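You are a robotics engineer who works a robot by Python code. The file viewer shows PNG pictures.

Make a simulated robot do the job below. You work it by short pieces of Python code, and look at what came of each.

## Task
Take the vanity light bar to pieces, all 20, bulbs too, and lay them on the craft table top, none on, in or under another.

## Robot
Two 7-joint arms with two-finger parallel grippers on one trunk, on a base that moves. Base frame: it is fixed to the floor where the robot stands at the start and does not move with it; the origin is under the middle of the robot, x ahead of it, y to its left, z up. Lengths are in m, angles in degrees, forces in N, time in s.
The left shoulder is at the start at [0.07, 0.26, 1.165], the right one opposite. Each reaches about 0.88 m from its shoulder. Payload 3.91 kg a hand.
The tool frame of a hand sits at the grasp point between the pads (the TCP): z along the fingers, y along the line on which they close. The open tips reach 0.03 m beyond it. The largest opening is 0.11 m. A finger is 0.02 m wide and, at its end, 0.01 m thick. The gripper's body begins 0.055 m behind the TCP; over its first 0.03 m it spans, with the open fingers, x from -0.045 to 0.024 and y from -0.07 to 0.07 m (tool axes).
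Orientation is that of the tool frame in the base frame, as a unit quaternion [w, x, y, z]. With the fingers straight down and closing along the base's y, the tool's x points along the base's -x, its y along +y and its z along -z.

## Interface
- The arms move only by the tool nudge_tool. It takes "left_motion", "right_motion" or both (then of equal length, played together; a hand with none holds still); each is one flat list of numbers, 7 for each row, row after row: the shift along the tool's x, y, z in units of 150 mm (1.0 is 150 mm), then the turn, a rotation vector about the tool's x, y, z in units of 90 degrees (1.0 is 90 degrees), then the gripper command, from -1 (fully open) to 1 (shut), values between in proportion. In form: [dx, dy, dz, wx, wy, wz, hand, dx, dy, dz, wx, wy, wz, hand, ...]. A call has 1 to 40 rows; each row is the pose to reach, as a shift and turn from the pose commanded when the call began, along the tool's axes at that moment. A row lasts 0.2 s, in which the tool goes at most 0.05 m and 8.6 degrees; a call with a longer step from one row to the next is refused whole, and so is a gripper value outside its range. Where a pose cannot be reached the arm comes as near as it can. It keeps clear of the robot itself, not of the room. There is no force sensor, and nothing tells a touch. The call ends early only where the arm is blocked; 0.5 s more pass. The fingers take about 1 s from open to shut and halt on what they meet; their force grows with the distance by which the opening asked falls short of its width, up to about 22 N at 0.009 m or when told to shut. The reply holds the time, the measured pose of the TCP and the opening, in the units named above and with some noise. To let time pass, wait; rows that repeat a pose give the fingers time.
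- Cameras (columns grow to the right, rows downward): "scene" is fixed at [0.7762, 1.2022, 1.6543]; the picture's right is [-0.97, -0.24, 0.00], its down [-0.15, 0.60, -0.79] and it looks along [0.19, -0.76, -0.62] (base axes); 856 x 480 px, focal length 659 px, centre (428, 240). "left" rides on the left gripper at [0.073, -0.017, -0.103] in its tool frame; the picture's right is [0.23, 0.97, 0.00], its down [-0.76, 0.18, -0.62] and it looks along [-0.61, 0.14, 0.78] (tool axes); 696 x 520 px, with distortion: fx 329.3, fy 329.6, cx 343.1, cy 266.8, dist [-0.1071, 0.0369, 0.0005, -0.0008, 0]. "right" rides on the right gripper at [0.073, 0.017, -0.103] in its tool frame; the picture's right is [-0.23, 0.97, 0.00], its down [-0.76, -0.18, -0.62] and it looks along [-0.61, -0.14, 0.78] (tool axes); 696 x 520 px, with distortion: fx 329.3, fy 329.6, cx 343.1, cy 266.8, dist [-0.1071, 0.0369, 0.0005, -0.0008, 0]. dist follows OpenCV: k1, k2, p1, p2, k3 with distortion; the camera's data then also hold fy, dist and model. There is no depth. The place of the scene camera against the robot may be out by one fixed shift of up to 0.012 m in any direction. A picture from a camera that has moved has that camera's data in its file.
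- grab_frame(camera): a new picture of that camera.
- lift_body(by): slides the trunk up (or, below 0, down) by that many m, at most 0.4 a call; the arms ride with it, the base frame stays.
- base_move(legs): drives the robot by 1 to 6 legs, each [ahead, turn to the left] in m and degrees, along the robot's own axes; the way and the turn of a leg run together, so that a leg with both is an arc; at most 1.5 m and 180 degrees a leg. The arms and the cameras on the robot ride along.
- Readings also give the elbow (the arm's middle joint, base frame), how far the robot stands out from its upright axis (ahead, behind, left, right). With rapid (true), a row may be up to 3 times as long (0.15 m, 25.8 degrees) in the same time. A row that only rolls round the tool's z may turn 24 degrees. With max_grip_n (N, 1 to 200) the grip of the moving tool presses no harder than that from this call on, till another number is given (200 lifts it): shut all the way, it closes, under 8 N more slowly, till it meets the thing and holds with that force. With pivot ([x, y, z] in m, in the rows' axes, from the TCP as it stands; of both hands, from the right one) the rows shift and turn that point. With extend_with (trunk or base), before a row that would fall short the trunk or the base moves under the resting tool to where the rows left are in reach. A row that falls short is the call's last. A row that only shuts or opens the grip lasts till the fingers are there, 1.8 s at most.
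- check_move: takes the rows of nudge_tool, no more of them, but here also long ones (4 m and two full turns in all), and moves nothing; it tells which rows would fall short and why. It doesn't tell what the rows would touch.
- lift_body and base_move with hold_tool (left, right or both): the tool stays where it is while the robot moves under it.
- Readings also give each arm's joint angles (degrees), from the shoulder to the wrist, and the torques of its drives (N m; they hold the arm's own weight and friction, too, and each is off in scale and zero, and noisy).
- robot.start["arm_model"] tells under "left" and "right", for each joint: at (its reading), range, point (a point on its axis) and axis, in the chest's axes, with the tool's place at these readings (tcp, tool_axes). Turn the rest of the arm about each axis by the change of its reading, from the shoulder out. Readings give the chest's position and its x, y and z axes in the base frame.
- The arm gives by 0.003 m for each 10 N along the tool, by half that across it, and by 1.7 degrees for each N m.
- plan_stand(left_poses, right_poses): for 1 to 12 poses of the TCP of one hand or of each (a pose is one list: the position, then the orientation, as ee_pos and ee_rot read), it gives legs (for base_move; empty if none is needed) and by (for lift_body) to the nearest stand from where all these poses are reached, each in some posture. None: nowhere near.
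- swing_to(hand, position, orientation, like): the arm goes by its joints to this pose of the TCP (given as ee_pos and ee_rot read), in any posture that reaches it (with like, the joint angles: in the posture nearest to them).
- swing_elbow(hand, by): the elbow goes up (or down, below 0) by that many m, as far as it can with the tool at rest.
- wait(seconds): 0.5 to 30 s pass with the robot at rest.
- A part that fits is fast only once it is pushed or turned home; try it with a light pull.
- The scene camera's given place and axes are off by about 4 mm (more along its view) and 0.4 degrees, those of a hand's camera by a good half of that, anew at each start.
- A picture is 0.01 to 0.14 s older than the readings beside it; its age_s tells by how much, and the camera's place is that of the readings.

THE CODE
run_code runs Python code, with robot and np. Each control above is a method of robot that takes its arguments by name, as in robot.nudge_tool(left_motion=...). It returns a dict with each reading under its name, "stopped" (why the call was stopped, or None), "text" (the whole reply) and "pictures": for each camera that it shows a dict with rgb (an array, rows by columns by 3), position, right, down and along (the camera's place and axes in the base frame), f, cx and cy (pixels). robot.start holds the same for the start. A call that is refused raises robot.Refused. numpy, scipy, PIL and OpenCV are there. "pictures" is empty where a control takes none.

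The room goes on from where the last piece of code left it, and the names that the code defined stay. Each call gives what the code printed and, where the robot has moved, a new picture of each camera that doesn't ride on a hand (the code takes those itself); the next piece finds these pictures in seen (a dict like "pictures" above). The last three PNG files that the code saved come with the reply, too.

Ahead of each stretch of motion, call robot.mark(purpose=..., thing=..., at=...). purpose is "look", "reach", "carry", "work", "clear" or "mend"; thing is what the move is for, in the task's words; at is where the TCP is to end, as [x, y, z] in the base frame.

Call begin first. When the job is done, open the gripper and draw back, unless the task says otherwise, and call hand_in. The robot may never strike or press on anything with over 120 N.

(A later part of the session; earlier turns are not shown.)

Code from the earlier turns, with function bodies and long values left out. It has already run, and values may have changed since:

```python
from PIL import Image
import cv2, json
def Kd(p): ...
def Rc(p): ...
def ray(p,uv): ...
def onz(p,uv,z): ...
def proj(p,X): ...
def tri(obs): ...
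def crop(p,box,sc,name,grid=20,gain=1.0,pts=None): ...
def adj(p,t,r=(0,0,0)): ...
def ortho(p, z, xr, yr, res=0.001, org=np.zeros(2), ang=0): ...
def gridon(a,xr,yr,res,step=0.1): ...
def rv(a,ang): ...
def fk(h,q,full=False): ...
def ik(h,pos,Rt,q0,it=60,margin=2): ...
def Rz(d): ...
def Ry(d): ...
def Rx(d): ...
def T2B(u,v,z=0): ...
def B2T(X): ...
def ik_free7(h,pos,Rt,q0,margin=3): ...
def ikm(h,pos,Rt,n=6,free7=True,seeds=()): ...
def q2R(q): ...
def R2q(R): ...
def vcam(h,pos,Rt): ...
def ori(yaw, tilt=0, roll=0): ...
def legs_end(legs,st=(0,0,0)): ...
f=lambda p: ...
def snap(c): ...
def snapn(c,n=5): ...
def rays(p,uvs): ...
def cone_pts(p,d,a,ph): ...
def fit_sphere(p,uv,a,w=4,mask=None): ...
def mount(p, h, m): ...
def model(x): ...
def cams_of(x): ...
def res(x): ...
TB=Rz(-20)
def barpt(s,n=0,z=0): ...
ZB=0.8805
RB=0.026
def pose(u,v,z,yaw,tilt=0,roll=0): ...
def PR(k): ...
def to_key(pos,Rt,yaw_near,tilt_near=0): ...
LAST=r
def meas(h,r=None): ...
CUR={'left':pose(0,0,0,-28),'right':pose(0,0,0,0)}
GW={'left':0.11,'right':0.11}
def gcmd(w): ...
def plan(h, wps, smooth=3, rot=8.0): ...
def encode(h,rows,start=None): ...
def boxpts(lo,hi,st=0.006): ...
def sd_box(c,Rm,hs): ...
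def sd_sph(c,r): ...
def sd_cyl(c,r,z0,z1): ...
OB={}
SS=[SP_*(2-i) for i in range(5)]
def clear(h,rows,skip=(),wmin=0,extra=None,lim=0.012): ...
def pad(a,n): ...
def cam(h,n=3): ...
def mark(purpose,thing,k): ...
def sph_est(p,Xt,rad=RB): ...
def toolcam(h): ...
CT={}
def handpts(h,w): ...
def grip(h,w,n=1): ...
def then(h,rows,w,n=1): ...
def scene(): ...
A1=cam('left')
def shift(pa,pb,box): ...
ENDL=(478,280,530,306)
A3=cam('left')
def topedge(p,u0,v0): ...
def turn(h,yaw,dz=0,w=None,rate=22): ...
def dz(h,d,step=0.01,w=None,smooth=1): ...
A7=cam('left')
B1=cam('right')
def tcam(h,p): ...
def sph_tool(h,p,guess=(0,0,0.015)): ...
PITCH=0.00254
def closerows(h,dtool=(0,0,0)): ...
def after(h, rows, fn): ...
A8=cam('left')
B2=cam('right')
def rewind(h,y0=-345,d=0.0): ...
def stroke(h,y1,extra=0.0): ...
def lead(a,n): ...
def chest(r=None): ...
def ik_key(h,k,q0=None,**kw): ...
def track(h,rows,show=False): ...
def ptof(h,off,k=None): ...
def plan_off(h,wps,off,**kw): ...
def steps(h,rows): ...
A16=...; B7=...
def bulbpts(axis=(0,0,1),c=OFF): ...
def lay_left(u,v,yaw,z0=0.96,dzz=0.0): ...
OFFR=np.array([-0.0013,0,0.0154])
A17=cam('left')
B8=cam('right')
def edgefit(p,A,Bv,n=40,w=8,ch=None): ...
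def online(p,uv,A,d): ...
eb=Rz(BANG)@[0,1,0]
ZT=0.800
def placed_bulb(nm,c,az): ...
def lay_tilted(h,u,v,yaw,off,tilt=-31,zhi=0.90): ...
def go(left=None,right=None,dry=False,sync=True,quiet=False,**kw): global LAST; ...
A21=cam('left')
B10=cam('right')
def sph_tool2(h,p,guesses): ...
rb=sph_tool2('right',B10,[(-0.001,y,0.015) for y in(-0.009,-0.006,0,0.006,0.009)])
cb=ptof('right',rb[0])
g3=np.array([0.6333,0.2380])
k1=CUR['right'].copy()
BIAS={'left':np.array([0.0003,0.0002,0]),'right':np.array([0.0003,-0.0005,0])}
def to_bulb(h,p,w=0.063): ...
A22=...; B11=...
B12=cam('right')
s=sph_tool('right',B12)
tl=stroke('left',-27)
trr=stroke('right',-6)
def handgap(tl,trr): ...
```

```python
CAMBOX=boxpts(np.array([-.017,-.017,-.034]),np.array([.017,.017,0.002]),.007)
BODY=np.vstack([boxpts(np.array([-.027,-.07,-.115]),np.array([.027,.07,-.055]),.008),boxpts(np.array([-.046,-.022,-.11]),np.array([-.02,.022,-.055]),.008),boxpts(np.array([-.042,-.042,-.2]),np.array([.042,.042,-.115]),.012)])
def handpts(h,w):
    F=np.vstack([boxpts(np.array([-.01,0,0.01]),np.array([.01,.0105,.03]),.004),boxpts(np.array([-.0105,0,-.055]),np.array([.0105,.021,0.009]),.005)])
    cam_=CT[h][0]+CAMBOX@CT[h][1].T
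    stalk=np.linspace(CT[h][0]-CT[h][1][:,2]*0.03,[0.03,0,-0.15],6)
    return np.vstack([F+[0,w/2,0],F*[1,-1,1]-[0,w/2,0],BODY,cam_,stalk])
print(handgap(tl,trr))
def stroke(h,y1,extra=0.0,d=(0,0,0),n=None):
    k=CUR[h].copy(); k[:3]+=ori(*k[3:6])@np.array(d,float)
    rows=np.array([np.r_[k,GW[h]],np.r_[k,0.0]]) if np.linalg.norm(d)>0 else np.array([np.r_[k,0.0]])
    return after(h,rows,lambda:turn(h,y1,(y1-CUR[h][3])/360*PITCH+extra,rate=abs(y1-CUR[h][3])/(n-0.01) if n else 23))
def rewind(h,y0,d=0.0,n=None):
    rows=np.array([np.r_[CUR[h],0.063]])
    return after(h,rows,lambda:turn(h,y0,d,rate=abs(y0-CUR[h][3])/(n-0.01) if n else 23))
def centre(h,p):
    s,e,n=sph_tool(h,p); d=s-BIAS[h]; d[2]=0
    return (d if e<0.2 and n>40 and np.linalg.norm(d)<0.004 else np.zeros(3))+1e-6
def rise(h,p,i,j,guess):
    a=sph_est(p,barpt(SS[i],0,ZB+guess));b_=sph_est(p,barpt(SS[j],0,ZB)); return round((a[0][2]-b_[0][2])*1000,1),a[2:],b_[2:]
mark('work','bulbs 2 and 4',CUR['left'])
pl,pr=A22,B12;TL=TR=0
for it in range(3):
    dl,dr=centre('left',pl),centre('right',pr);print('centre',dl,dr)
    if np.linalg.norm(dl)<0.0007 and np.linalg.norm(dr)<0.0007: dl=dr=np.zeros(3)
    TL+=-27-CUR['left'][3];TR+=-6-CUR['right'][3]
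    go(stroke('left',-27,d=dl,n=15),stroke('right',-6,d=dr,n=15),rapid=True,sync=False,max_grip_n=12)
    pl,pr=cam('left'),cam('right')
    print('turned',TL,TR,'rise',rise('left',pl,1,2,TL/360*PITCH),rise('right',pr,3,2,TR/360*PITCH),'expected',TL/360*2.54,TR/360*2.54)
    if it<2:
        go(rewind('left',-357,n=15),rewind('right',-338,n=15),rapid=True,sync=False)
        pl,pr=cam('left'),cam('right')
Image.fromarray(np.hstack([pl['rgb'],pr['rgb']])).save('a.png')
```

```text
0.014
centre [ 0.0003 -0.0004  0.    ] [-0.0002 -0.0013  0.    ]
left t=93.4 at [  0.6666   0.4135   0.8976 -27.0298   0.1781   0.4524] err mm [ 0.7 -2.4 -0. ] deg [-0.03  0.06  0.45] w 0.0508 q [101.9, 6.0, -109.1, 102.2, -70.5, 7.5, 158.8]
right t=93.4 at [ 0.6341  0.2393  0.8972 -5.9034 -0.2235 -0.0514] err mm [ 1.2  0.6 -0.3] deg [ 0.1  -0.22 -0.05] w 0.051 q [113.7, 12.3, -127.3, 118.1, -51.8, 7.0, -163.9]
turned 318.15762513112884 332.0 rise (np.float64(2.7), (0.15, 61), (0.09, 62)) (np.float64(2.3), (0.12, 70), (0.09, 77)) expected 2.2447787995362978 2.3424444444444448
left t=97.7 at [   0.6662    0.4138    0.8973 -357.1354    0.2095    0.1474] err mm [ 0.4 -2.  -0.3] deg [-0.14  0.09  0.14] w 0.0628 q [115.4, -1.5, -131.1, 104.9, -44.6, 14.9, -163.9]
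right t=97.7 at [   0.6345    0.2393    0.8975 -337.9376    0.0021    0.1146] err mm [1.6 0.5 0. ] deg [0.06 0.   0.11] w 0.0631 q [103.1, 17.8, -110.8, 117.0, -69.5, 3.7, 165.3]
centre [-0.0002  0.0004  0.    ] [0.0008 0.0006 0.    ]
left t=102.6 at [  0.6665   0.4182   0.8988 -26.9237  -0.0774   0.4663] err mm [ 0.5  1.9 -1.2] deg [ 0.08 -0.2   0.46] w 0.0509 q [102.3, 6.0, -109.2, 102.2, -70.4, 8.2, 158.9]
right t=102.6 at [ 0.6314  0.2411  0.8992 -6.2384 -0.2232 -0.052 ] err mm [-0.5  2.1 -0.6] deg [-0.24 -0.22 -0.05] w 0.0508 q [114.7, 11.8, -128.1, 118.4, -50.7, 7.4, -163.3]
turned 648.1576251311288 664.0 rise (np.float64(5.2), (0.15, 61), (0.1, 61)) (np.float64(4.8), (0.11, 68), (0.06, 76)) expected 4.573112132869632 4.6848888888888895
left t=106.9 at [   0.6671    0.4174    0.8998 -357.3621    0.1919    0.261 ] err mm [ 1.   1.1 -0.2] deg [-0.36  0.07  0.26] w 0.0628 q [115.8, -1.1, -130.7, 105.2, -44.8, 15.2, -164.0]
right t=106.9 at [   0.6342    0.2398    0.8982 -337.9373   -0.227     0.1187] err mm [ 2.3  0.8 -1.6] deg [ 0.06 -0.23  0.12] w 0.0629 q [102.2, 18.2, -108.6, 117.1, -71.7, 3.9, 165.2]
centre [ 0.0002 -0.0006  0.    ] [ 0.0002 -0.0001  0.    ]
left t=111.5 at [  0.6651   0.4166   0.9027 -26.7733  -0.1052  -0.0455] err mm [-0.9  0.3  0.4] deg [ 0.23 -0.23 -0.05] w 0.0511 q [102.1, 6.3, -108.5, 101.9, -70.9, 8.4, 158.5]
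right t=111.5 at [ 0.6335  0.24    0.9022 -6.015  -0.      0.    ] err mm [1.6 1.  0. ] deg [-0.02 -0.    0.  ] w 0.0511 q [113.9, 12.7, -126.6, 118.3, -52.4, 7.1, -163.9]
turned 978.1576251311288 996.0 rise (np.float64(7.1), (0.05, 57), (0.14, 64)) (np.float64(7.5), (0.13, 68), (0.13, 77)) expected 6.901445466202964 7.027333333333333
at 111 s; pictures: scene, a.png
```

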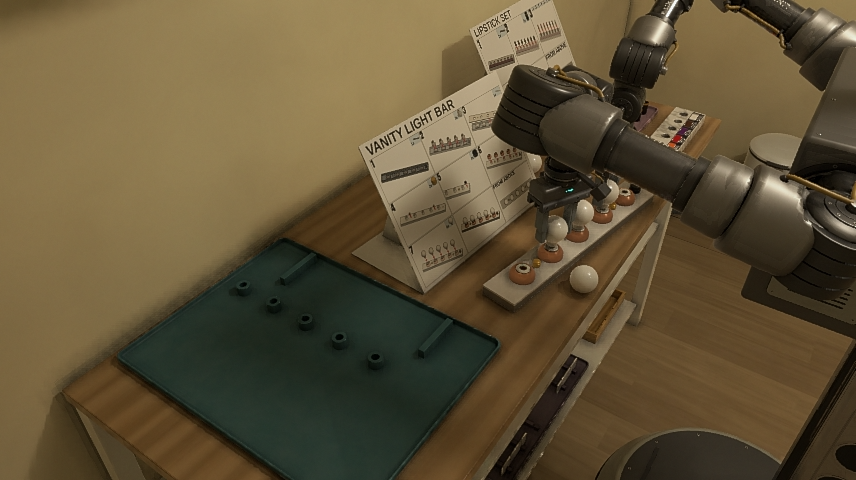

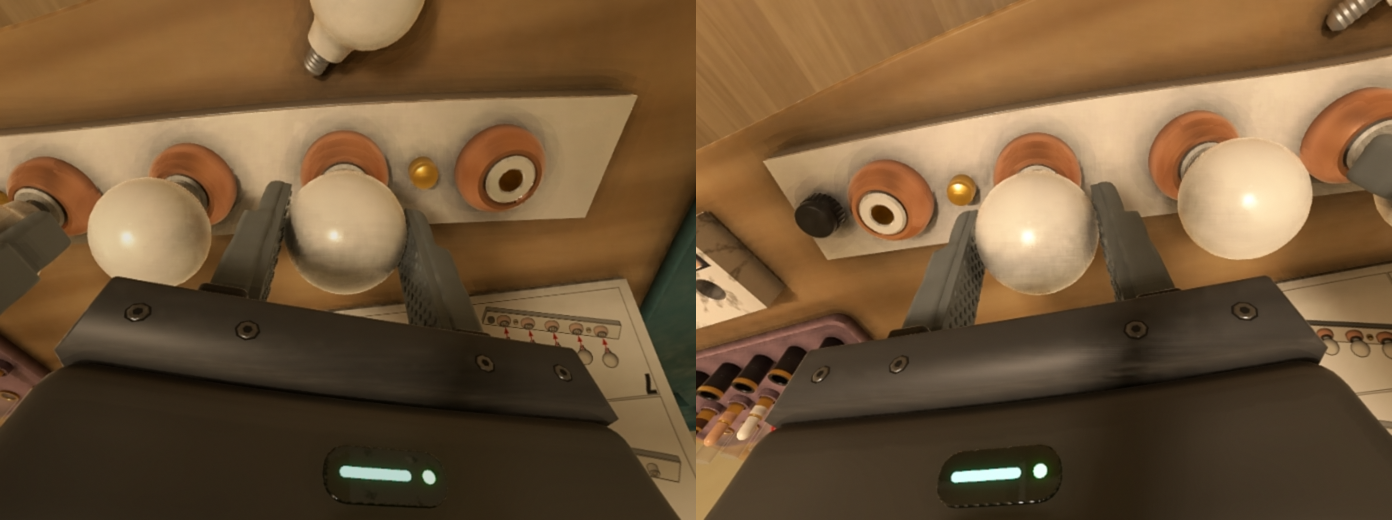

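```python
SC=scene()
for p in (pl,): print('bulb0',sph_est(A22,np.array([0.5815,0.4474,0.826])))
sl=sph_tool('left',pl)[0]-BIAS['left']*[0,1,0];sr=sph_tool('right',pr)[0]-BIAS['right']*[0,1,0];print(sl,sr)
OL=np.array([0.0003,0,sl[2]]);OR_=np.array([0.0003,0,sr[2]])
cl=ptof('left',sl*[0,0,1]);cr=ptof('right',sr*[0,0,1]);print(cl,cr)
for i in (1,3): OB['bulb%d'%i]=sd_sph(barpt(SS[i],0,ZB+0.007),RB)
tl=np.array([np.r_[CUR['left'],0.067]]);tl=after('left',tl,lambda:plan_off('left',[(pose(*cl,-150,0),None,0.02,19),(pose(*cl,-198,33),None,0.02,7)],OL,smooth=2))
trr=np.array([np.r_[CUR['right'],0.067]]);trr=after('right',trr,lambda:plan_off('right',[(pose(*cr,-200,0),None,0.02,22),(pose(*cr,-303,33),None,0.02,12)],OR_,smooth=2))
print(len(tl),len(trr),clear('left',tl,skip=['bulb1']),clear('right',trr,skip=['bulb3']),handgap(tl,trr),track('left',tl),track('right',trr))
tl2=after('left',tl,lambda:plan_off('left',[(pose(*cl,-68,33),0,0.02,8)],OL,smooth=2))
tr2=after('right',trr,lambda:plan_off('right',[(pose(*cr,-188,33),0,0.02,8)],OR_,smooth=2))
print(clear('left',tl2,skip=['bulb1'],wmin=0.051,lim=.02),clear('right',tr2,skip=['bulb3'],wmin=0.051,lim=.02),handgap(tl2[len(tl):],tr2[len(trr):]),track('left',tl2),track('right',tr2))
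n=max(len(tl),len(trr))
go(np.vstack([pad(tl,n),tl2[len(tl):]]),np.vstack([pad(trr,n),tr2[len(trr):]]),dry=True)
```

```text
bulb0 (array([0.5811, 0.4463, 0.825 ]), array([0.5812, 0.4459, 0.826 ]), 0.1, 63)
[0.     0.0001 0.0147] [0.0007 0.     0.0148]
[0.666  0.4163 0.8876] [0.632  0.239  0.8874]
18 21 {'bulb2': (0.0107, 17)} {'bulb2': (0.01, 9)} 0.021 (array([ 108.,  -15., -144.,   71.,  -54.,   65.,  -27.]), np.float64(0.0002)) (array([  93.,   41., -106.,  134.,  -49.,  -25.,  115.]), np.float64(0.0002))
{'bulb2': (0.0107, 17)} {'bulb2': (0.01, 9)} 0.101 (array([ 88.,  30., -97., 121., -52., -17., 106.]), np.float64(0.0002)) (array([ 104.,   12., -125.,   91.,  -61.,   46.,   -6.]), np.float64(0.0002))
40 rows; every row is in reach
at 111 s; pictures: scene
```

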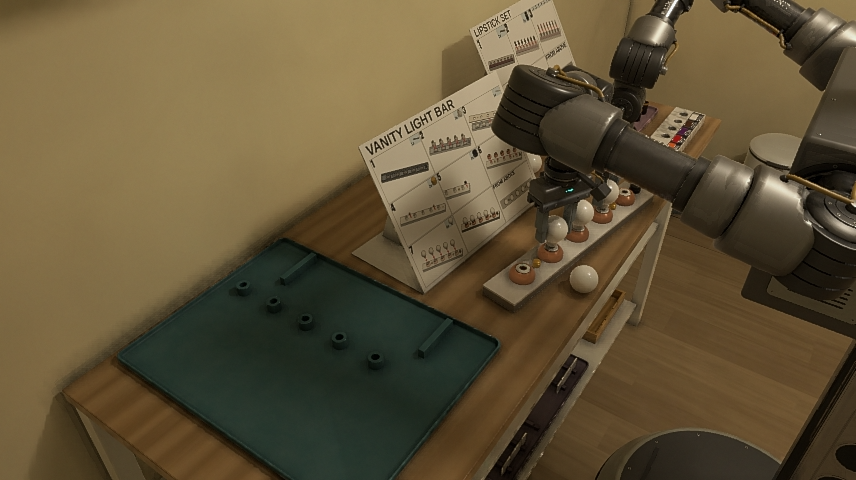

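```python
go(tl,trr,rapid=True,sync=False)
pl,pr=cam('left'),cam('right');sl=sph_tool('left',pl);sr=sph_tool('right',pr);print(sl,sr)
def last_stroke(h,s,y1):
    s=s[0]-BIAS[h]*[0,1,0]; assert abs(s[0])<0.004 and abs(s[1])<0.004
    k=CUR[h].copy();k[:3]+=ori(*k[3:6])@[0,s[1],0]; off=s*[1,0,1]
    rows=np.array([np.r_[k,GW[h]],np.r_[k,0.0]]); c=ptof(h,off,k)
    dyaw=y1-k[3]
    rows=after(h,rows,lambda:plan_off(h,[(pose(*(c+[0,0,dyaw/360*PITCH+0.001]),y1,k[4],k[5]),0,0.02,8)],off,smooth=2))
    return rows,off
tl,OL=last_stroke('left',sl,-66);trr,OR_=last_stroke('right',sr,-186)
print(steps('left',tl),steps('right',trr))
go(tl,trr,sync=False,max_grip_n=12)
pl0,pr0=cam('left'),cam('right');SC0=scene()
print(rise('left',pl0,1,2,0.009),rise('right',pr0,3,2,0.009))
go(dz('left',0.004,step=0.002),dz('right',0.004,step=0.002),sync=False)
pl,pr=cam('left'),cam('right');SC=scene()
print(shift(SC0,SC,ENDL))
Image.fromarray(np.vstack([np.hstack([crop(p,(230,50,470,230),3,'a2.jpg',gain=1.4,grid=20) for p in pp]) for pp in ((pl0,pl),(pr0,pr))])).save('a.png')
```

```text
left t=116.4 at [   0.6741    0.4122    0.8992 -198.115    33.0757   -0.0083] err mm [ 0.7 -1.7 -0.9] deg [-0.11  0.08 -0.01] w 0.0667 q [106.2, -15.0, -139.9, 67.7, -64.1, 63.3, -34.5]
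right t=116.4 at [   0.6288    0.2328    0.8989 -303.479    33.3141    0.4071] err mm [ 1.1  0.4 -1. ] deg [-0.48  0.31  0.41] w 0.067 q [93.1, 41.3, -105.9, 133.9, -48.2, -24.7, 115.7]
(array([-0.0006,  0.    ,  0.0148]), 0.1, 67) (array([-0.0004, -0.0009,  0.015 ]), 0.11, 41)
(np.float64(0.001), np.float64(7.8)) (np.float64(0.001), np.float64(7.8))
left t=121.8 at [  0.6625   0.423    0.9021 -66.2463  33.2247  -0.1047] err mm [ 0.6 -1.5  0.1] deg [-0.25  0.22 -0.1 ] w 0.0509 q [83.2, 30.6, -90.1, 121.1, -58.2, -18.9, 107.3]
right t=121.8 at [   0.6436    0.2393    0.9002 -186.0543   33.3072   -0.0523] err mm [ 2.4  0.9 -1.6] deg [-0.05  0.31 -0.05] w 0.0507 q [104.9, 10.8, -126.0, 89.6, -61.5, 48.0, -8.1]
(np.float64(9.9), (0.19, 48), (0.06, 44)) (np.float64(8.6), (0.13, 58), (0.13, 63))
left t=122.9 at [  0.6618   0.424    0.9042 -65.8168  32.967   -0.1389] err mm [-0.1 -0.5 -1.8] deg [ 0.18 -0.03 -0.14] w 0.0509 q [83.9, 30.4, -90.0, 121.5, -58.9, -18.6, 108.6]
right t=122.9 at [   0.6421    0.2402    0.906  -186.1823   33.2998   -0.014 ] err mm [0.9 1.7 0.2] deg [-0.18  0.3  -0.01] w 0.0507 q [105.3, 10.9, -125.6, 89.9, -61.7, 48.1, -7.9]
(array([-1.51, -1.93], dtype=float32), 0.822)
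at 123 s; pictures: scene, a.png
```

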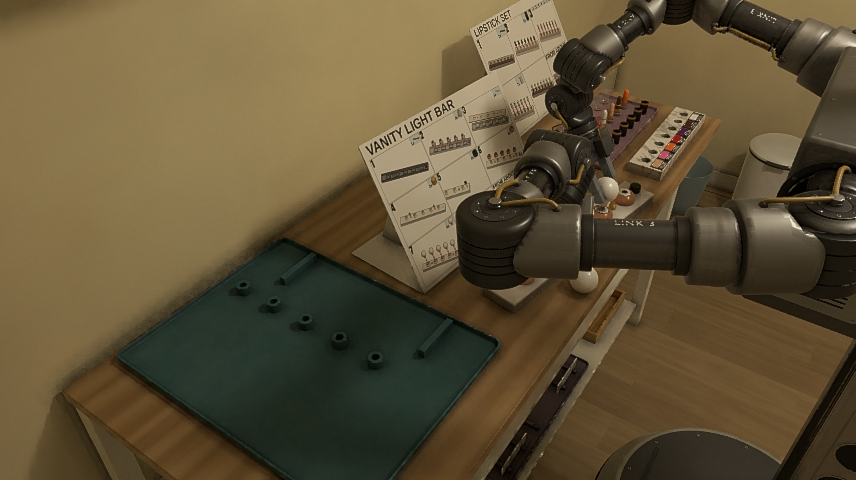

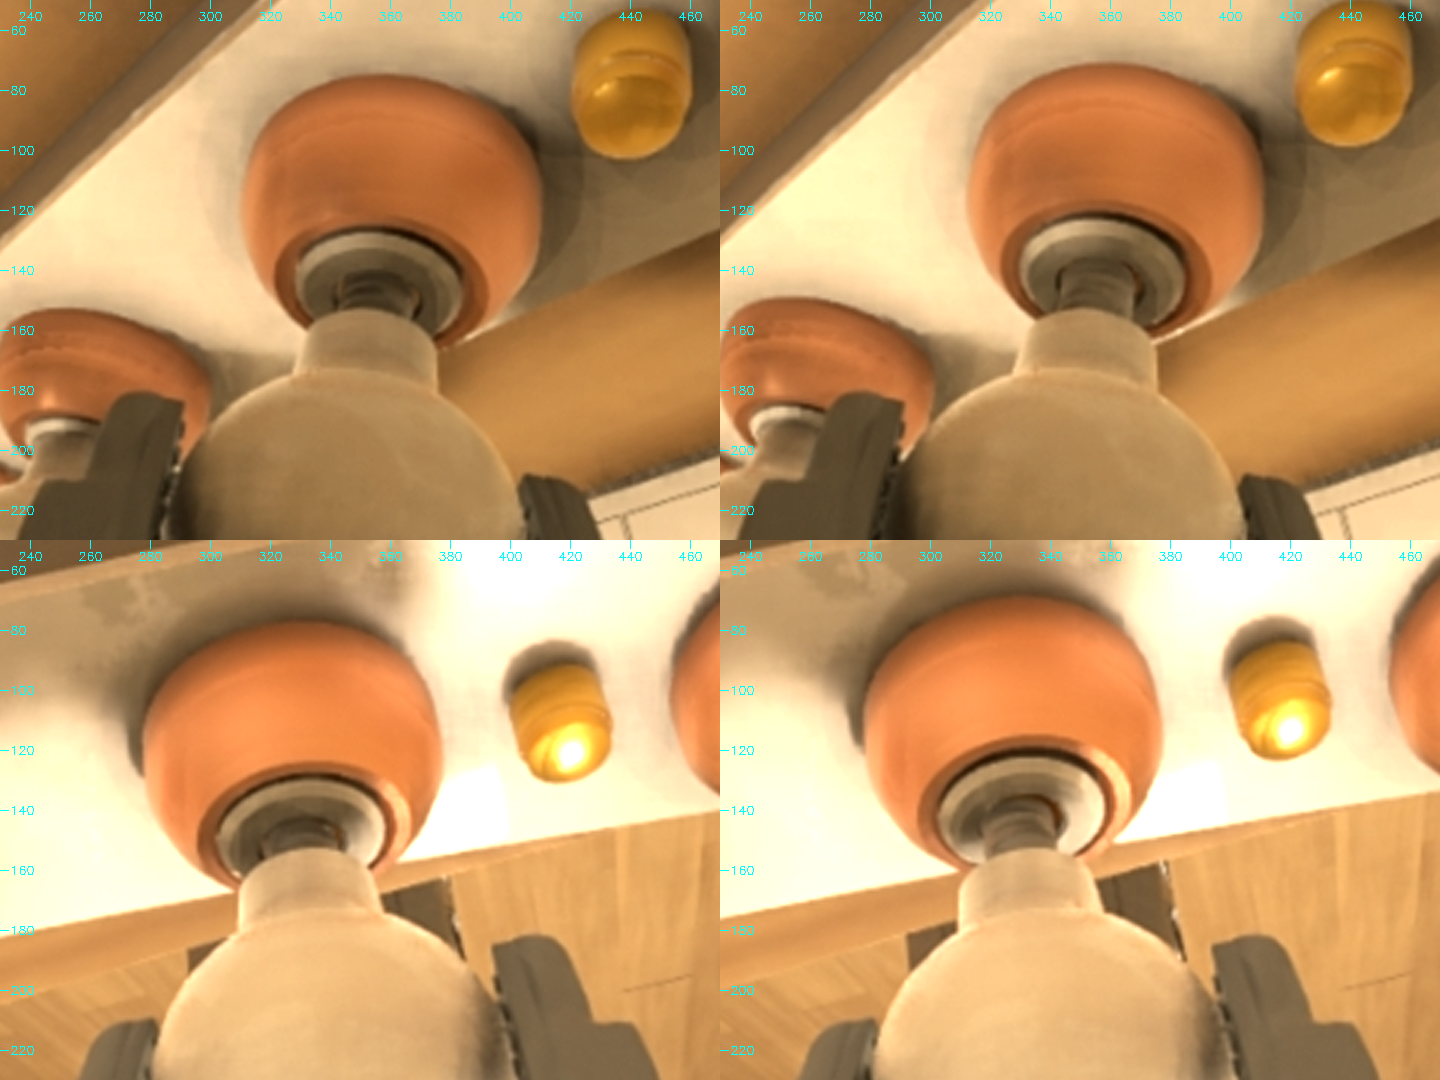

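```python
print('bar end',shift(SC0,SC,(497,296,540,316)))
print('left view: collar',shift(pl0,pl,(310,68,410,120)),'sheet',shift(pl0,pl,(520,130,640,220)),'bulb0',shift(pl0,pl,(10,10,140,120)))
print('bulb2',sph_est(pl0,barpt(0,0,ZB)),sph_est(pl,barpt(0,0,ZB)),B2T(pl0['position']),B2T(pl['position']))
print(LAST['left_joint torques'])
Image.fromarray(np.hstack([pl0['rgb'],pl['rgb']])).save('a.png')
Image.fromarray(np.hstack([crop(p,(480,270,570,325),8,'a2.jpg',gain=1.5,grid=10) for p in (SC0,SC)])).save('b.png')
```

```text
bar end (array([ 0.02, -0.05], dtype=float32), 0.995)
left view: collar None sheet None bulb0 (array([-0.96, -0.6 ], dtype=float32), 0.918)
bulb2 (array([0.6508, 0.3288, 0.88  ]), array([0.6504, 0.3303, 0.8805]), 0.06, 44) (array([0.649 , 0.3278, 0.88  ]), array([0.6486, 0.3291, 0.8805]), 0.13, 37) [0.6    0.5258 0.9483] [0.5968 0.5247 0.9523]
[25.92, 0.48, 7.25, 0.7, 1.58, -0.28, -0.19]
at 123 s; pictures: a.png, b.png
```

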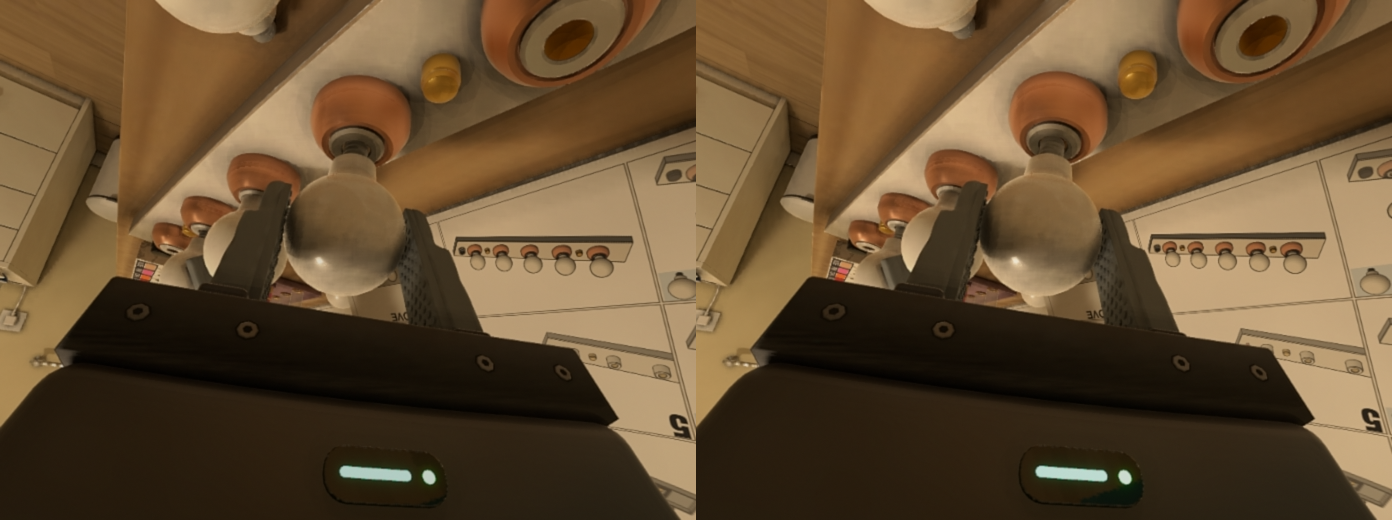

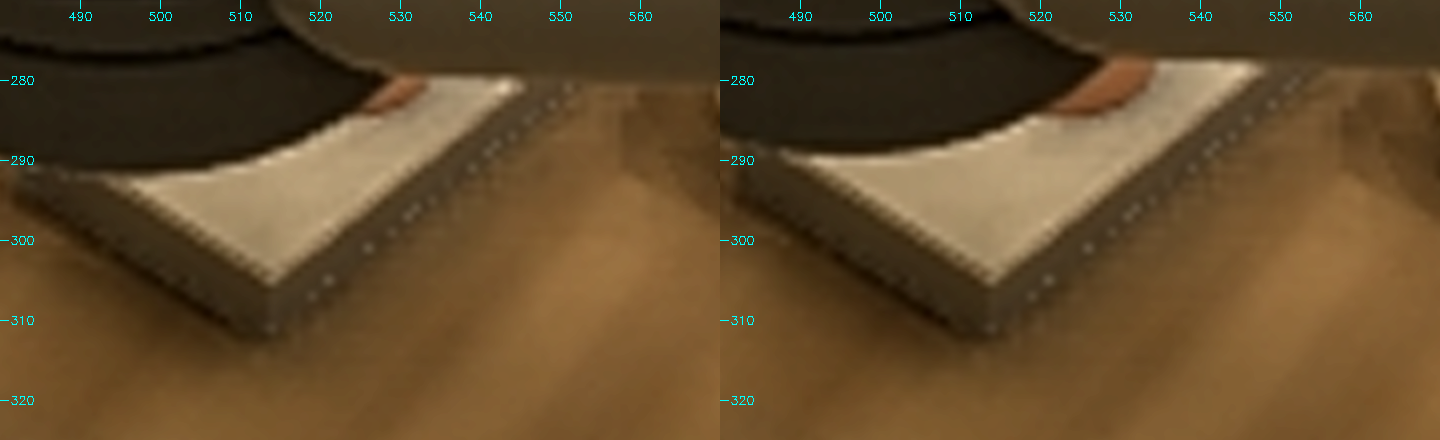

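```python
mark('carry','bulbs 2 and 4',pose(0.754,0.50,0.84,0))
k=CUR['left'].copy();k[:3]+=ori(*k[3:6])@[0,0.0008,0];k[2]+=0.005
go(plan('left',[(k,None,0.0025)],smooth=1),dz('right',0.012,step=0.006),sync=False)
pl2=cam('left');SC2=scene();print('bar end',shift(SC,SC2,(497,296,540,316)),LAST['left_joint torques'])
Image.fromarray(np.hstack([crop(p,(230,50,470,230),3,'a2.jpg',gain=1.4,grid=20) for p in (pl,pl2)])).save('a.png')
```

```text
left t=124.0 at [  0.6625   0.4248   0.9097 -65.8168  32.967   -0.1389] err mm [-0.2 -0.  -1.3] deg [ 0.18 -0.03 -0.14] w 0.0509 q [84.5, 30.4, -89.7, 121.7, -59.4, -18.0, 109.2]
right t=124.0 at [   0.6423    0.2407    0.9176 -186.1823   33.2998   -0.014 ] err mm [ 1.2  2.2 -0.2] deg [-0.18  0.3  -0.01] w 0.0507 q [106.5, 11.1, -125.2, 90.3, -62.4, 49.2, -7.9]
bar end (array([ 0.01, -0.02], dtype=float32), 0.998) [28.0, -0.23, 7.53, 0.15, 1.58, -0.21, -0.13]
at 124 s; pictures: scene, a.png
```

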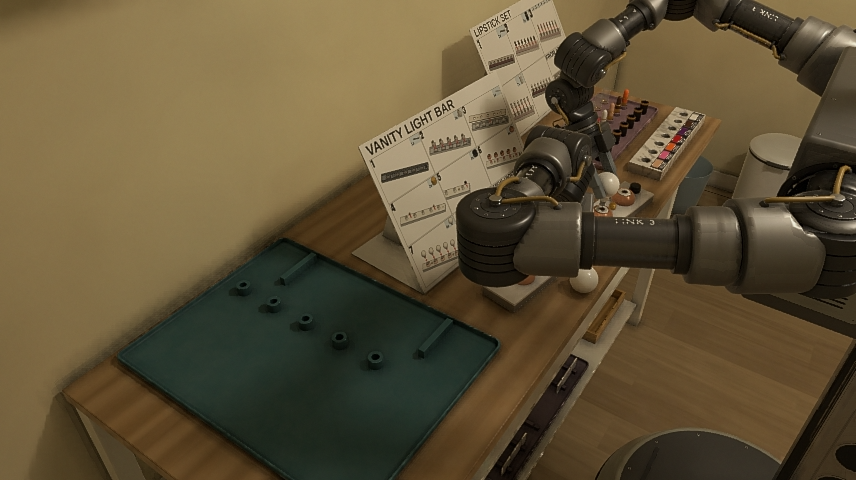

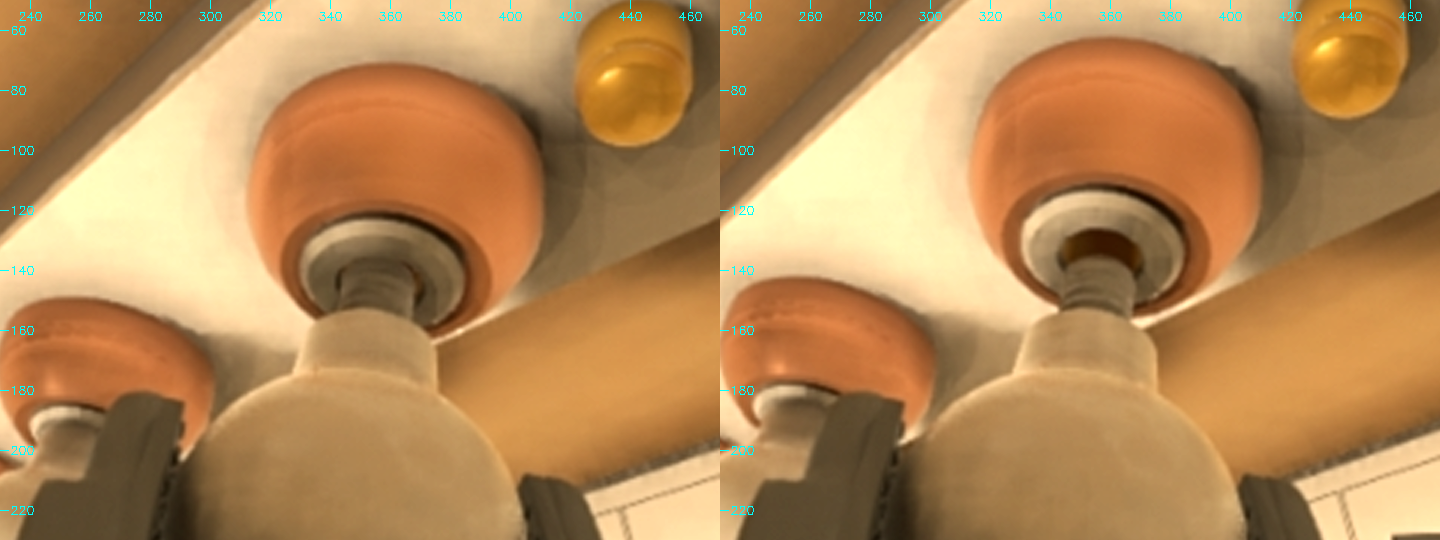

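```python
del OB['bulb1'],OB['bulb3']
BAXR=ori(0,33).T@[0,0,-1]
OL=sph_tool('left',pl2)[0]-BIAS['left'];OR_=sph_tool('right',pr)[0]-BIAS['right'];print(OL,OR_)
def lay_path(h,off,u,v,yaw,via):
    c=ptof(h,off);k=CUR[h]
    w=[(pose(c[0],c[1],0.92,k[3],k[4]),None,0.014)]+via+[(pose(u,v,0.878,yaw,-31),None,0.03,7.5),(pose(u,v,ZT+RB+0.010,yaw,-31),None,0.018),(pose(u,v,ZT+RB-0.0003,yaw,-31),None,0.004)]
    t=plan_off(h,w,off,smooth=2); return np.vstack([t,t[-1:],t[-1:]])
tl=lay_path('left',OL,0.7545,0.50,-187,[(pose(0.715,0.485,0.935,-140,-2),None,0.03,8)])
trr=lay_path('right',OR_,0.757,0.112,-182,[(pose(0.70,0.15,0.935,-184,0),None,0.03,6)])
for h,t,o in (('left',tl,OL),('right',trr,OR_)): print(len(t),steps(h,t),clear(h,t[2:],wmin=0.072,extra=bulbpts(BAXR,o),lim=0.02),track(h,t))
print(handgap(tl,trr));go(tl,trr,dry=True)
```

```text
[-0.0012  0.      0.0145] [-0.0008 -0.      0.0158]
28 (np.float64(0.017), np.float64(8.0)) {'table': (-0.0007, 25), 'bar': (0.0087, 22), 'sheet': (0.0083, 25), 'sheetfoot': (0.009, 23), 'collar0': (0.0192, 23), 'socket0': (0.0142, 23), 'collar1': (0.0186, 0), 'socket1': (0.0136, 0)} (array([  95.,   19., -118.,  110.,  -58.,  -35.,  -11.]), np.float64(0.0002))
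20 (np.float64(0.02), np.float64(7.3)) {'table': (-0.0007, 17), 'socket3': (0.0174, 0)} (array([ 103.,   30., -134.,  113.,  -45.,  -34.,  -13.]), np.float64(0.0002))
0.101
28 rows; every row is in reach
at 124 s; pictures: scene
```

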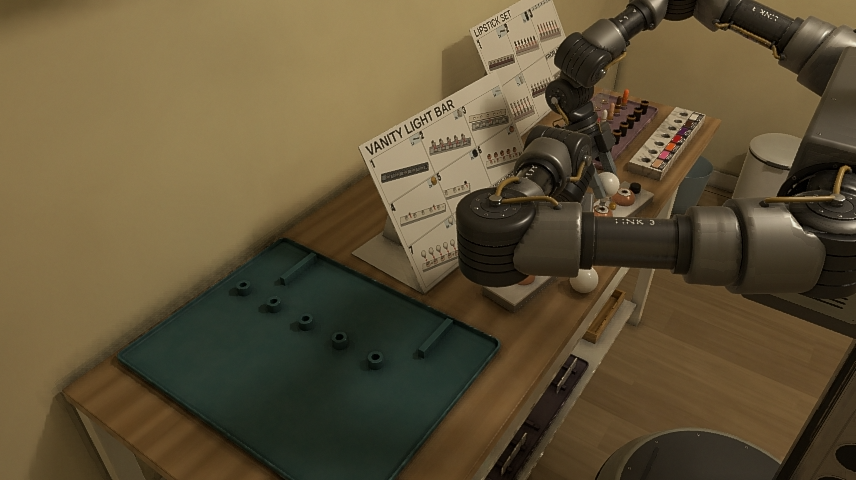

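```python
n=max(len(tl),len(trr));tl,trr=pad(tl,n),pad(trr,n)
go(tl,trr,sync=False)
pl,pr=cam('left'),cam('right');print(sph_tool('left',pl),sph_tool('right',pr),LAST['left_joint torques'],LAST['right_joint torques'])
mark('clear','bulbs 2 and 4',CUR['left'])
def ease_open(h,ws=(0.057,0.057,0.064,0.071,0.078)): return np.array([np.r_[CUR[h],w] for w in ws])
go(ease_open('left'),ease_open('right'),sync=False)
for i in range(3): cam('left',1)
pl2,pr2=cam('left'),cam('right')
G=[(-0.001,y,0.015) for y in np.arange(-0.012,0.0121,0.004)]
sl,sr=sph_tool2('left',pl2,G),sph_tool2('right',pr2,G);print(sl,sr)
Image.fromarray(np.hstack([pl2['rgb'],pr2['rgb']])).save('a.png')
```

```text
left t=129.7 at [   0.7477    0.5013    0.8389 -187.2494  -30.9202   -0.4644] err mm [-0.3  0.5  0.1] deg [-0.25  0.08 -0.46] w 0.0509 q [98.2, 16.9, -124.2, 110.1, -53.6, -33.7, -8.1]
right t=129.7 at [   0.7501    0.1131    0.8396 -182.075   -30.8109   -0.223 ] err mm [ 0.5  0.8 -0.1] deg [-0.08  0.19 -0.22] w 0.0507 q [97.8, 34.3, -124.0, 112.8, -51.9, -34.8, -16.0]
(array([-0.0009,  0.0002,  0.0145]), 0.09, 61) (array([-0.0006, -0.0005,  0.0159]), 0.11, 51) [30.33, 0.19, 5.17, 0.0, 0.14, -0.5, -0.18] [21.19, 0.4, 4.37, 2.31, -0.23, -0.09, 0.05]
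left t=131.7 at [   0.7481    0.5015    0.8385 -187.2061  -30.8389   -0.3089] err mm [-0.   0.7 -0.3] deg [-0.21  0.16 -0.31] w 0.0781 q [98.2, 17.0, -124.2, 110.0, -53.6, -33.5, -8.3]
right t=131.7 at [   0.7514    0.1132    0.8379 -181.9906  -30.9042   -0.3392] err mm [ 1.8  1.  -1.8] deg [ 0.01  0.1  -0.34] w 0.0777 q [97.7, 34.2, -124.0, 112.7, -51.8, -34.8, -16.0]
(array([-0.0011,  0.0015,  0.0145]), 0.11, 73) (array([-0.0005,  0.0001,  0.0159]), 0.09, 67)
at 132 s; pictures: scene, a.png
```

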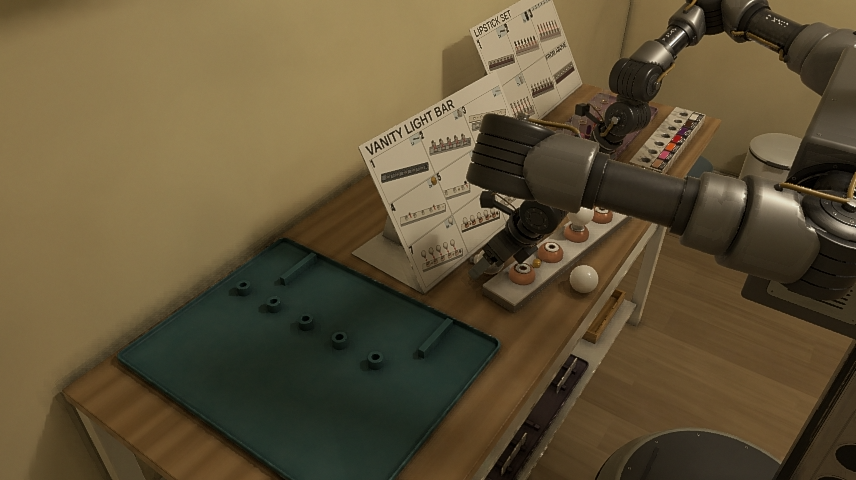

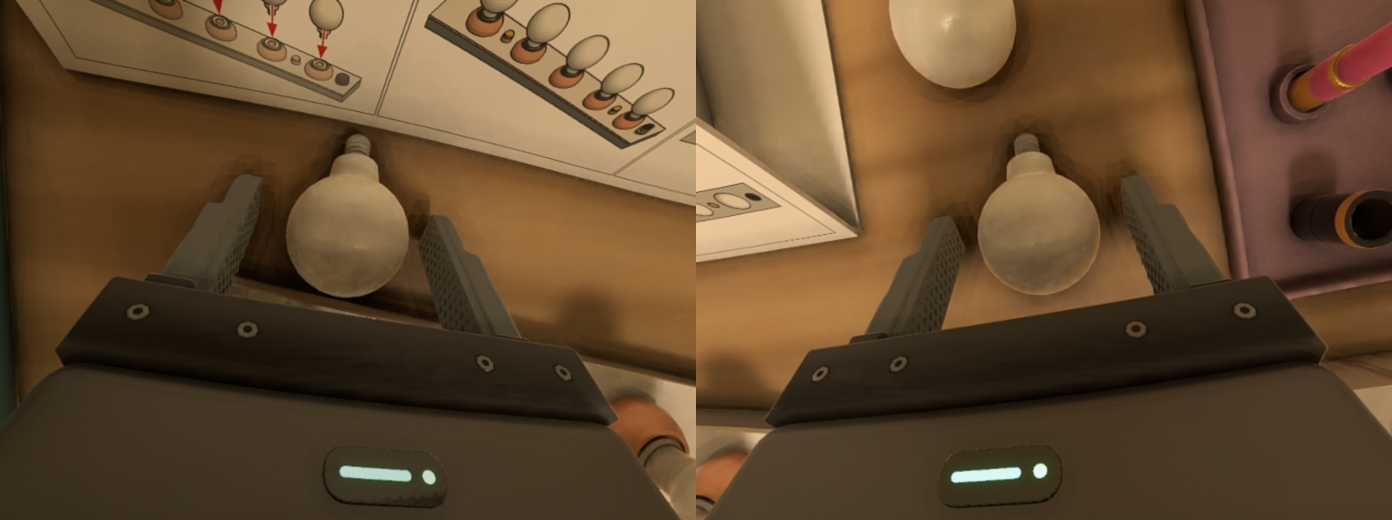

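```python
cb=ptof('left',sl[0]);placed_bulb('P_bulb1',cb,-7);print(cb)
cb=ptof('right',sr[0]);placed_bulb('P_bulb3',cb,-2);print(cb)
def ring(c,r_,z,n=40):
    ph=np.linspace(0,2*np.pi,n,endpoint=False); return np.c_[c[0]+r_*np.cos(ph),c[1]+r_*np.sin(ph),np.full(n,z)]
def prof(p,c,uvs):
    # silhouette pixel -> (radius,z) about a vertical axis at c
    out=[]
    for uv in uvs:
        o,v=ray(p,uv);o=B2T(o);v=B2T(v);t=(np.array(c[:2])-o[:2])@v[:2]/(v[:2]@v[:2]);X=o+t*v;out.append((round(np.linalg.norm(X[:2]-c[:2]),4),round(X[2],4)))
    return out
a=crop(A17,(440,225,620,325),7,'a.png',gain=2.0,grid=10)
b_=crop(B8,(180,60,470,200),4.5,'b.png',gain=1.3,grid=10)
c_=crop(B7,(190,10,400,190),5,'c.png',gain=1.8,grid=10)
```

```text
[0.7544 0.4985 0.8258]
[0.7573 0.1119 0.8258]
at 132 s; pictures: a.png, b.png, c.png
```

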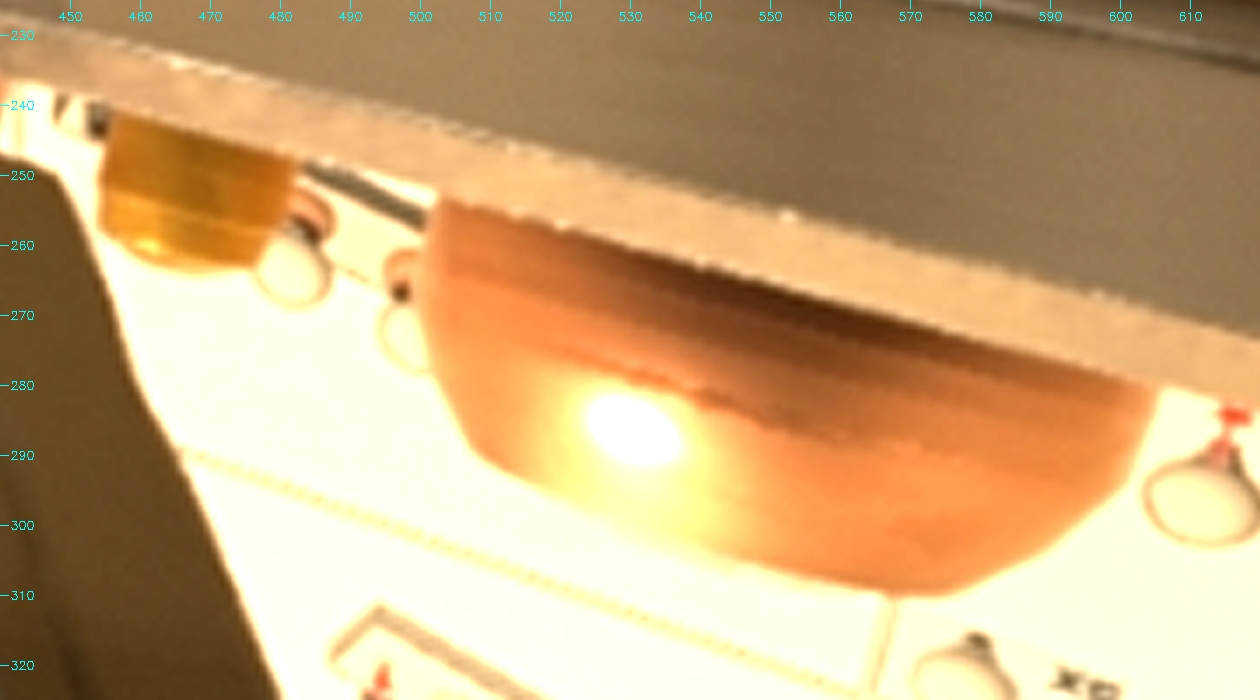

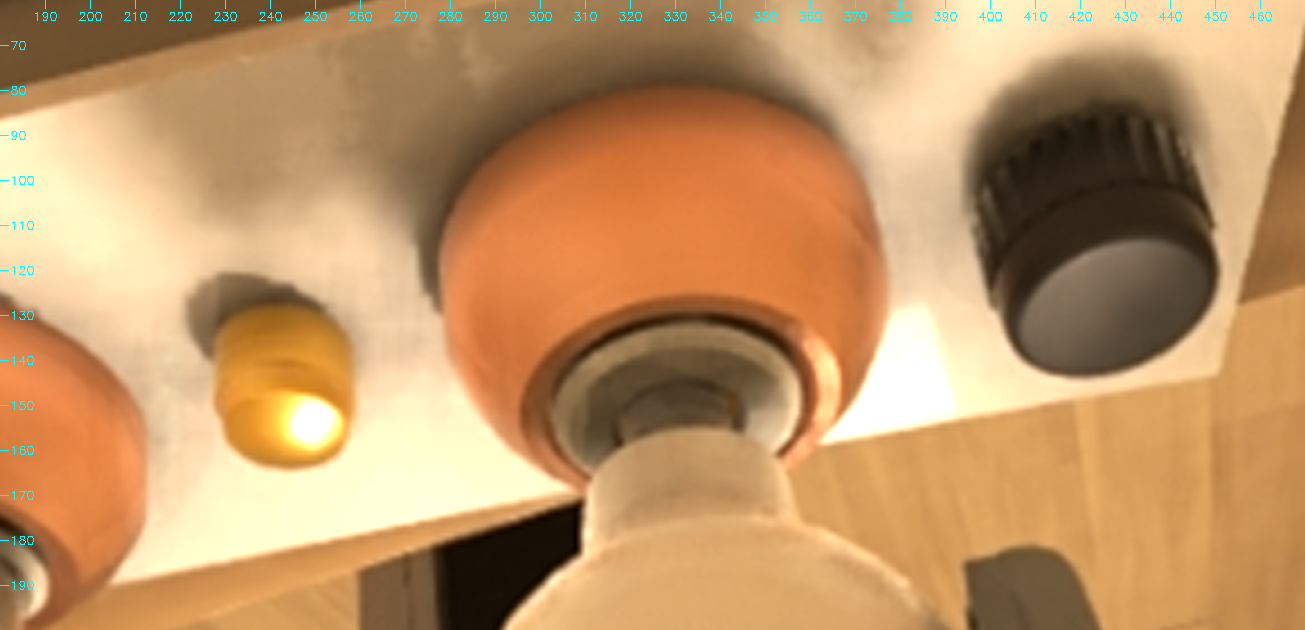

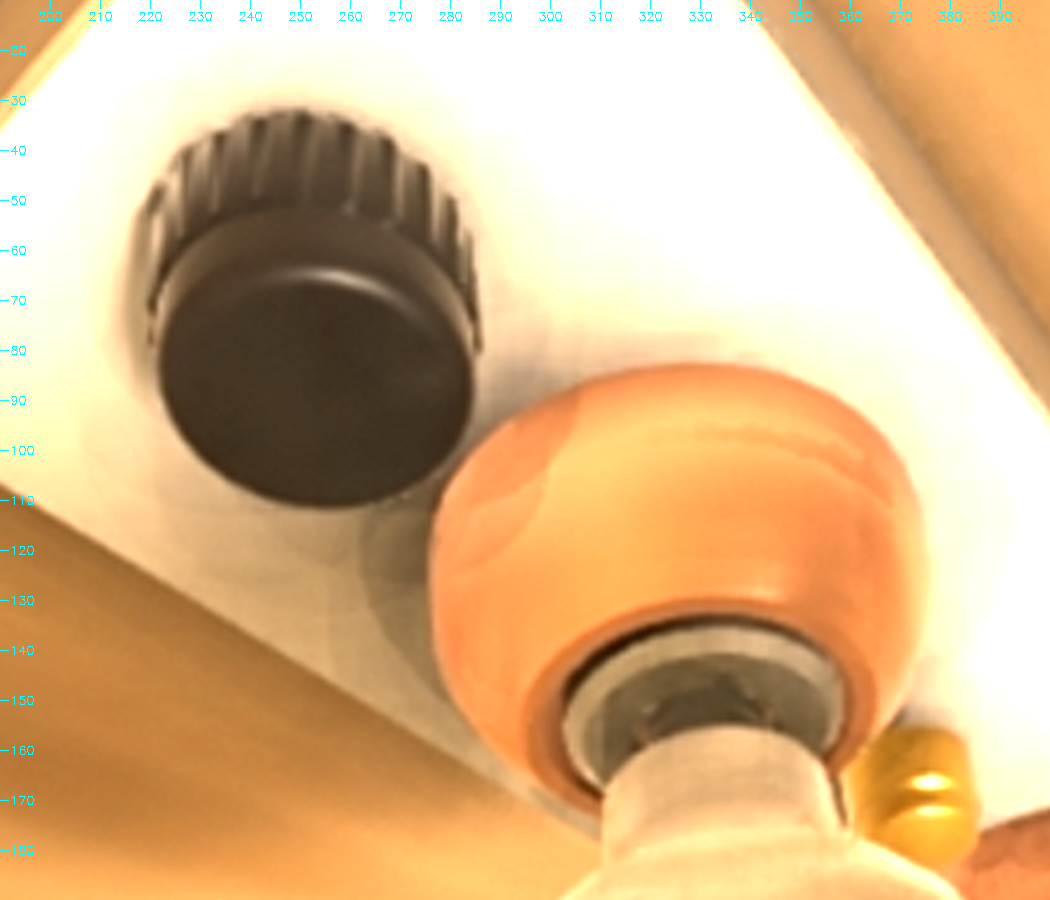

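```python
c0=barpt(SS[0])+[0.0006,0.0012,0]
print('collar L',prof(A17,c0,[(502.5,254),(500.3,262),(500.5,273),(503,282),(507.5,290)]))
print('collar R',prof(A17,c0,[(605.5,281),(603,288),(600.5,294),(590,303.5),(577,309.7)]))
nl=barpt(0.1344)+[0.0006,0.0012,0]
print('nut',prof(A17,nl,[(456.5,242),(454.2,250),(454,258),(457,261),(466,264),(476,263),(480,256),(482,249)]))
kn=barpt(-0.2266)+[0.0008,-0.0005,0]
print('knob',prof(B7,kn,[(219.5,57),(221.5,82),(284.5,66),(284.5,88)]),prof(B8,kn,[(396.5,108),(403,131),(447,100),(450.5,119)]))
print('knob top centre',tri([(B7,(253,87)),(B8,(427,128))]),B2T(tri([(B7,(253,87)),(B8,(427,128))])[0]))
print('socket top',B2T(tri([(B11,(209,129)),(B7,(331,155))])[0]), B2T(tri([(B11,(209,129)),(B8,(331,151))])[0]))
print('cover top/bottom',[online(A17,uv,barpt(0,-0.0375)+[0.0006,0,0],eb)[2].round(4) for uv in [(500,252),(500,242.3),(560,267.5),(560,257.7)]])
```

```text
collar L [(np.float64(0.0258), np.float64(0.8266)), (np.float64(0.0257), np.float64(0.831)), (np.float64(0.024), np.float64(0.8367)), (np.float64(0.0214), np.float64(0.8411)), (np.float64(0.018), np.float64(0.8446))]
collar R [(np.float64(0.0229), np.float64(0.8265)), (np.float64(0.023), np.float64(0.83)), (np.float64(0.0229), np.float64(0.833)), (np.float64(0.0202), np.float64(0.8389)), (np.float64(0.0159), np.float64(0.8438))]
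nut [(np.float64(0.0088), np.float64(0.8268)), (np.float64(0.0088), np.float64(0.8317)), (np.float64(0.0077), np.float64(0.8363)), (np.float64(0.0056), np.float64(0.8376)), (np.float64(0.0002), np.float64(0.8379)), (np.float64(0.005), np.float64(0.8359)), (np.float64(0.0061), np.float64(0.8314)), (np.float64(0.0061), np.float64(0.8272))]
knob [(np.float64(0.0122), np.float64(0.8248)), (np.float64(0.0111), np.float64(0.8379)), (np.float64(0.0127), np.float64(0.8269)), (np.float64(0.0121), np.float64(0.839))] [(np.float64(0.013), np.float64(0.8231)), (np.float64(0.0127), np.float64(0.8382)), (np.float64(0.0111), np.float64(0.8298)), (np.float64(0.0099), np.float64(0.841))]
knob top centre (array([ 0.606 , -0.1103,  0.8393]), [0.0009, 0.0009]) [0.6072 0.1036 0.8393]
socket top [0.618  0.1506 0.8428] [0.618  0.1508 0.8448]
cover top/bottom [np.float64(0.8242), np.float64(0.8201), np.float64(0.824), np.float64(0.8202)]
at 132 s; pictures: none, as the robot has not moved
```

```python
def tiles(items,half=14,sc=12,name='a.png',cols=4,gain=1.3):
    T=[]
    for nm,p,X in items:
        uv=proj(p,TB@np.array(X))[0];u,v=int(round(uv[0])),int(round(uv[1]))
        a=crop(p,(u-half,v-half,u+half,v+half),sc,'a2.jpg',grid=5,gain=gain,pts=[uv]);cv2.putText(a,nm,(100,a.shape[0]-8),0,0.7,(255,0,0),2);T.append(a)
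    while len(T)%cols:T.append(T[0]*0)
    Image.fromarray(np.vstack([np.hstack(T[i:i+cols]) for i in range(0,len(T),cols)])).save(name)
FL=barpt(0.2484,-0.0375,0.822);BL=barpt(0.2484,0.0375,0.822);FR=barpt(-0.2484,-0.0375,0.822);BR=barpt(-0.2484,0.0375,0.822)
tiles([('A1 FL',A1,FL),('A8 FL',A8,FL),('A7 FL',A7,FL),('A3 BL',A3,BL),('A16 FL',A16,FL),('A16 BL',A16,BL),('B1 FR',B1,FR),('B1 BR',B1,BR),('B2 FR',B2,FR),('B8 BR',B8,BR),('B8 FR',B8,FR),('B7 BR',B7,BR)])
```

```text
at 132 s; pictures: a.png
```

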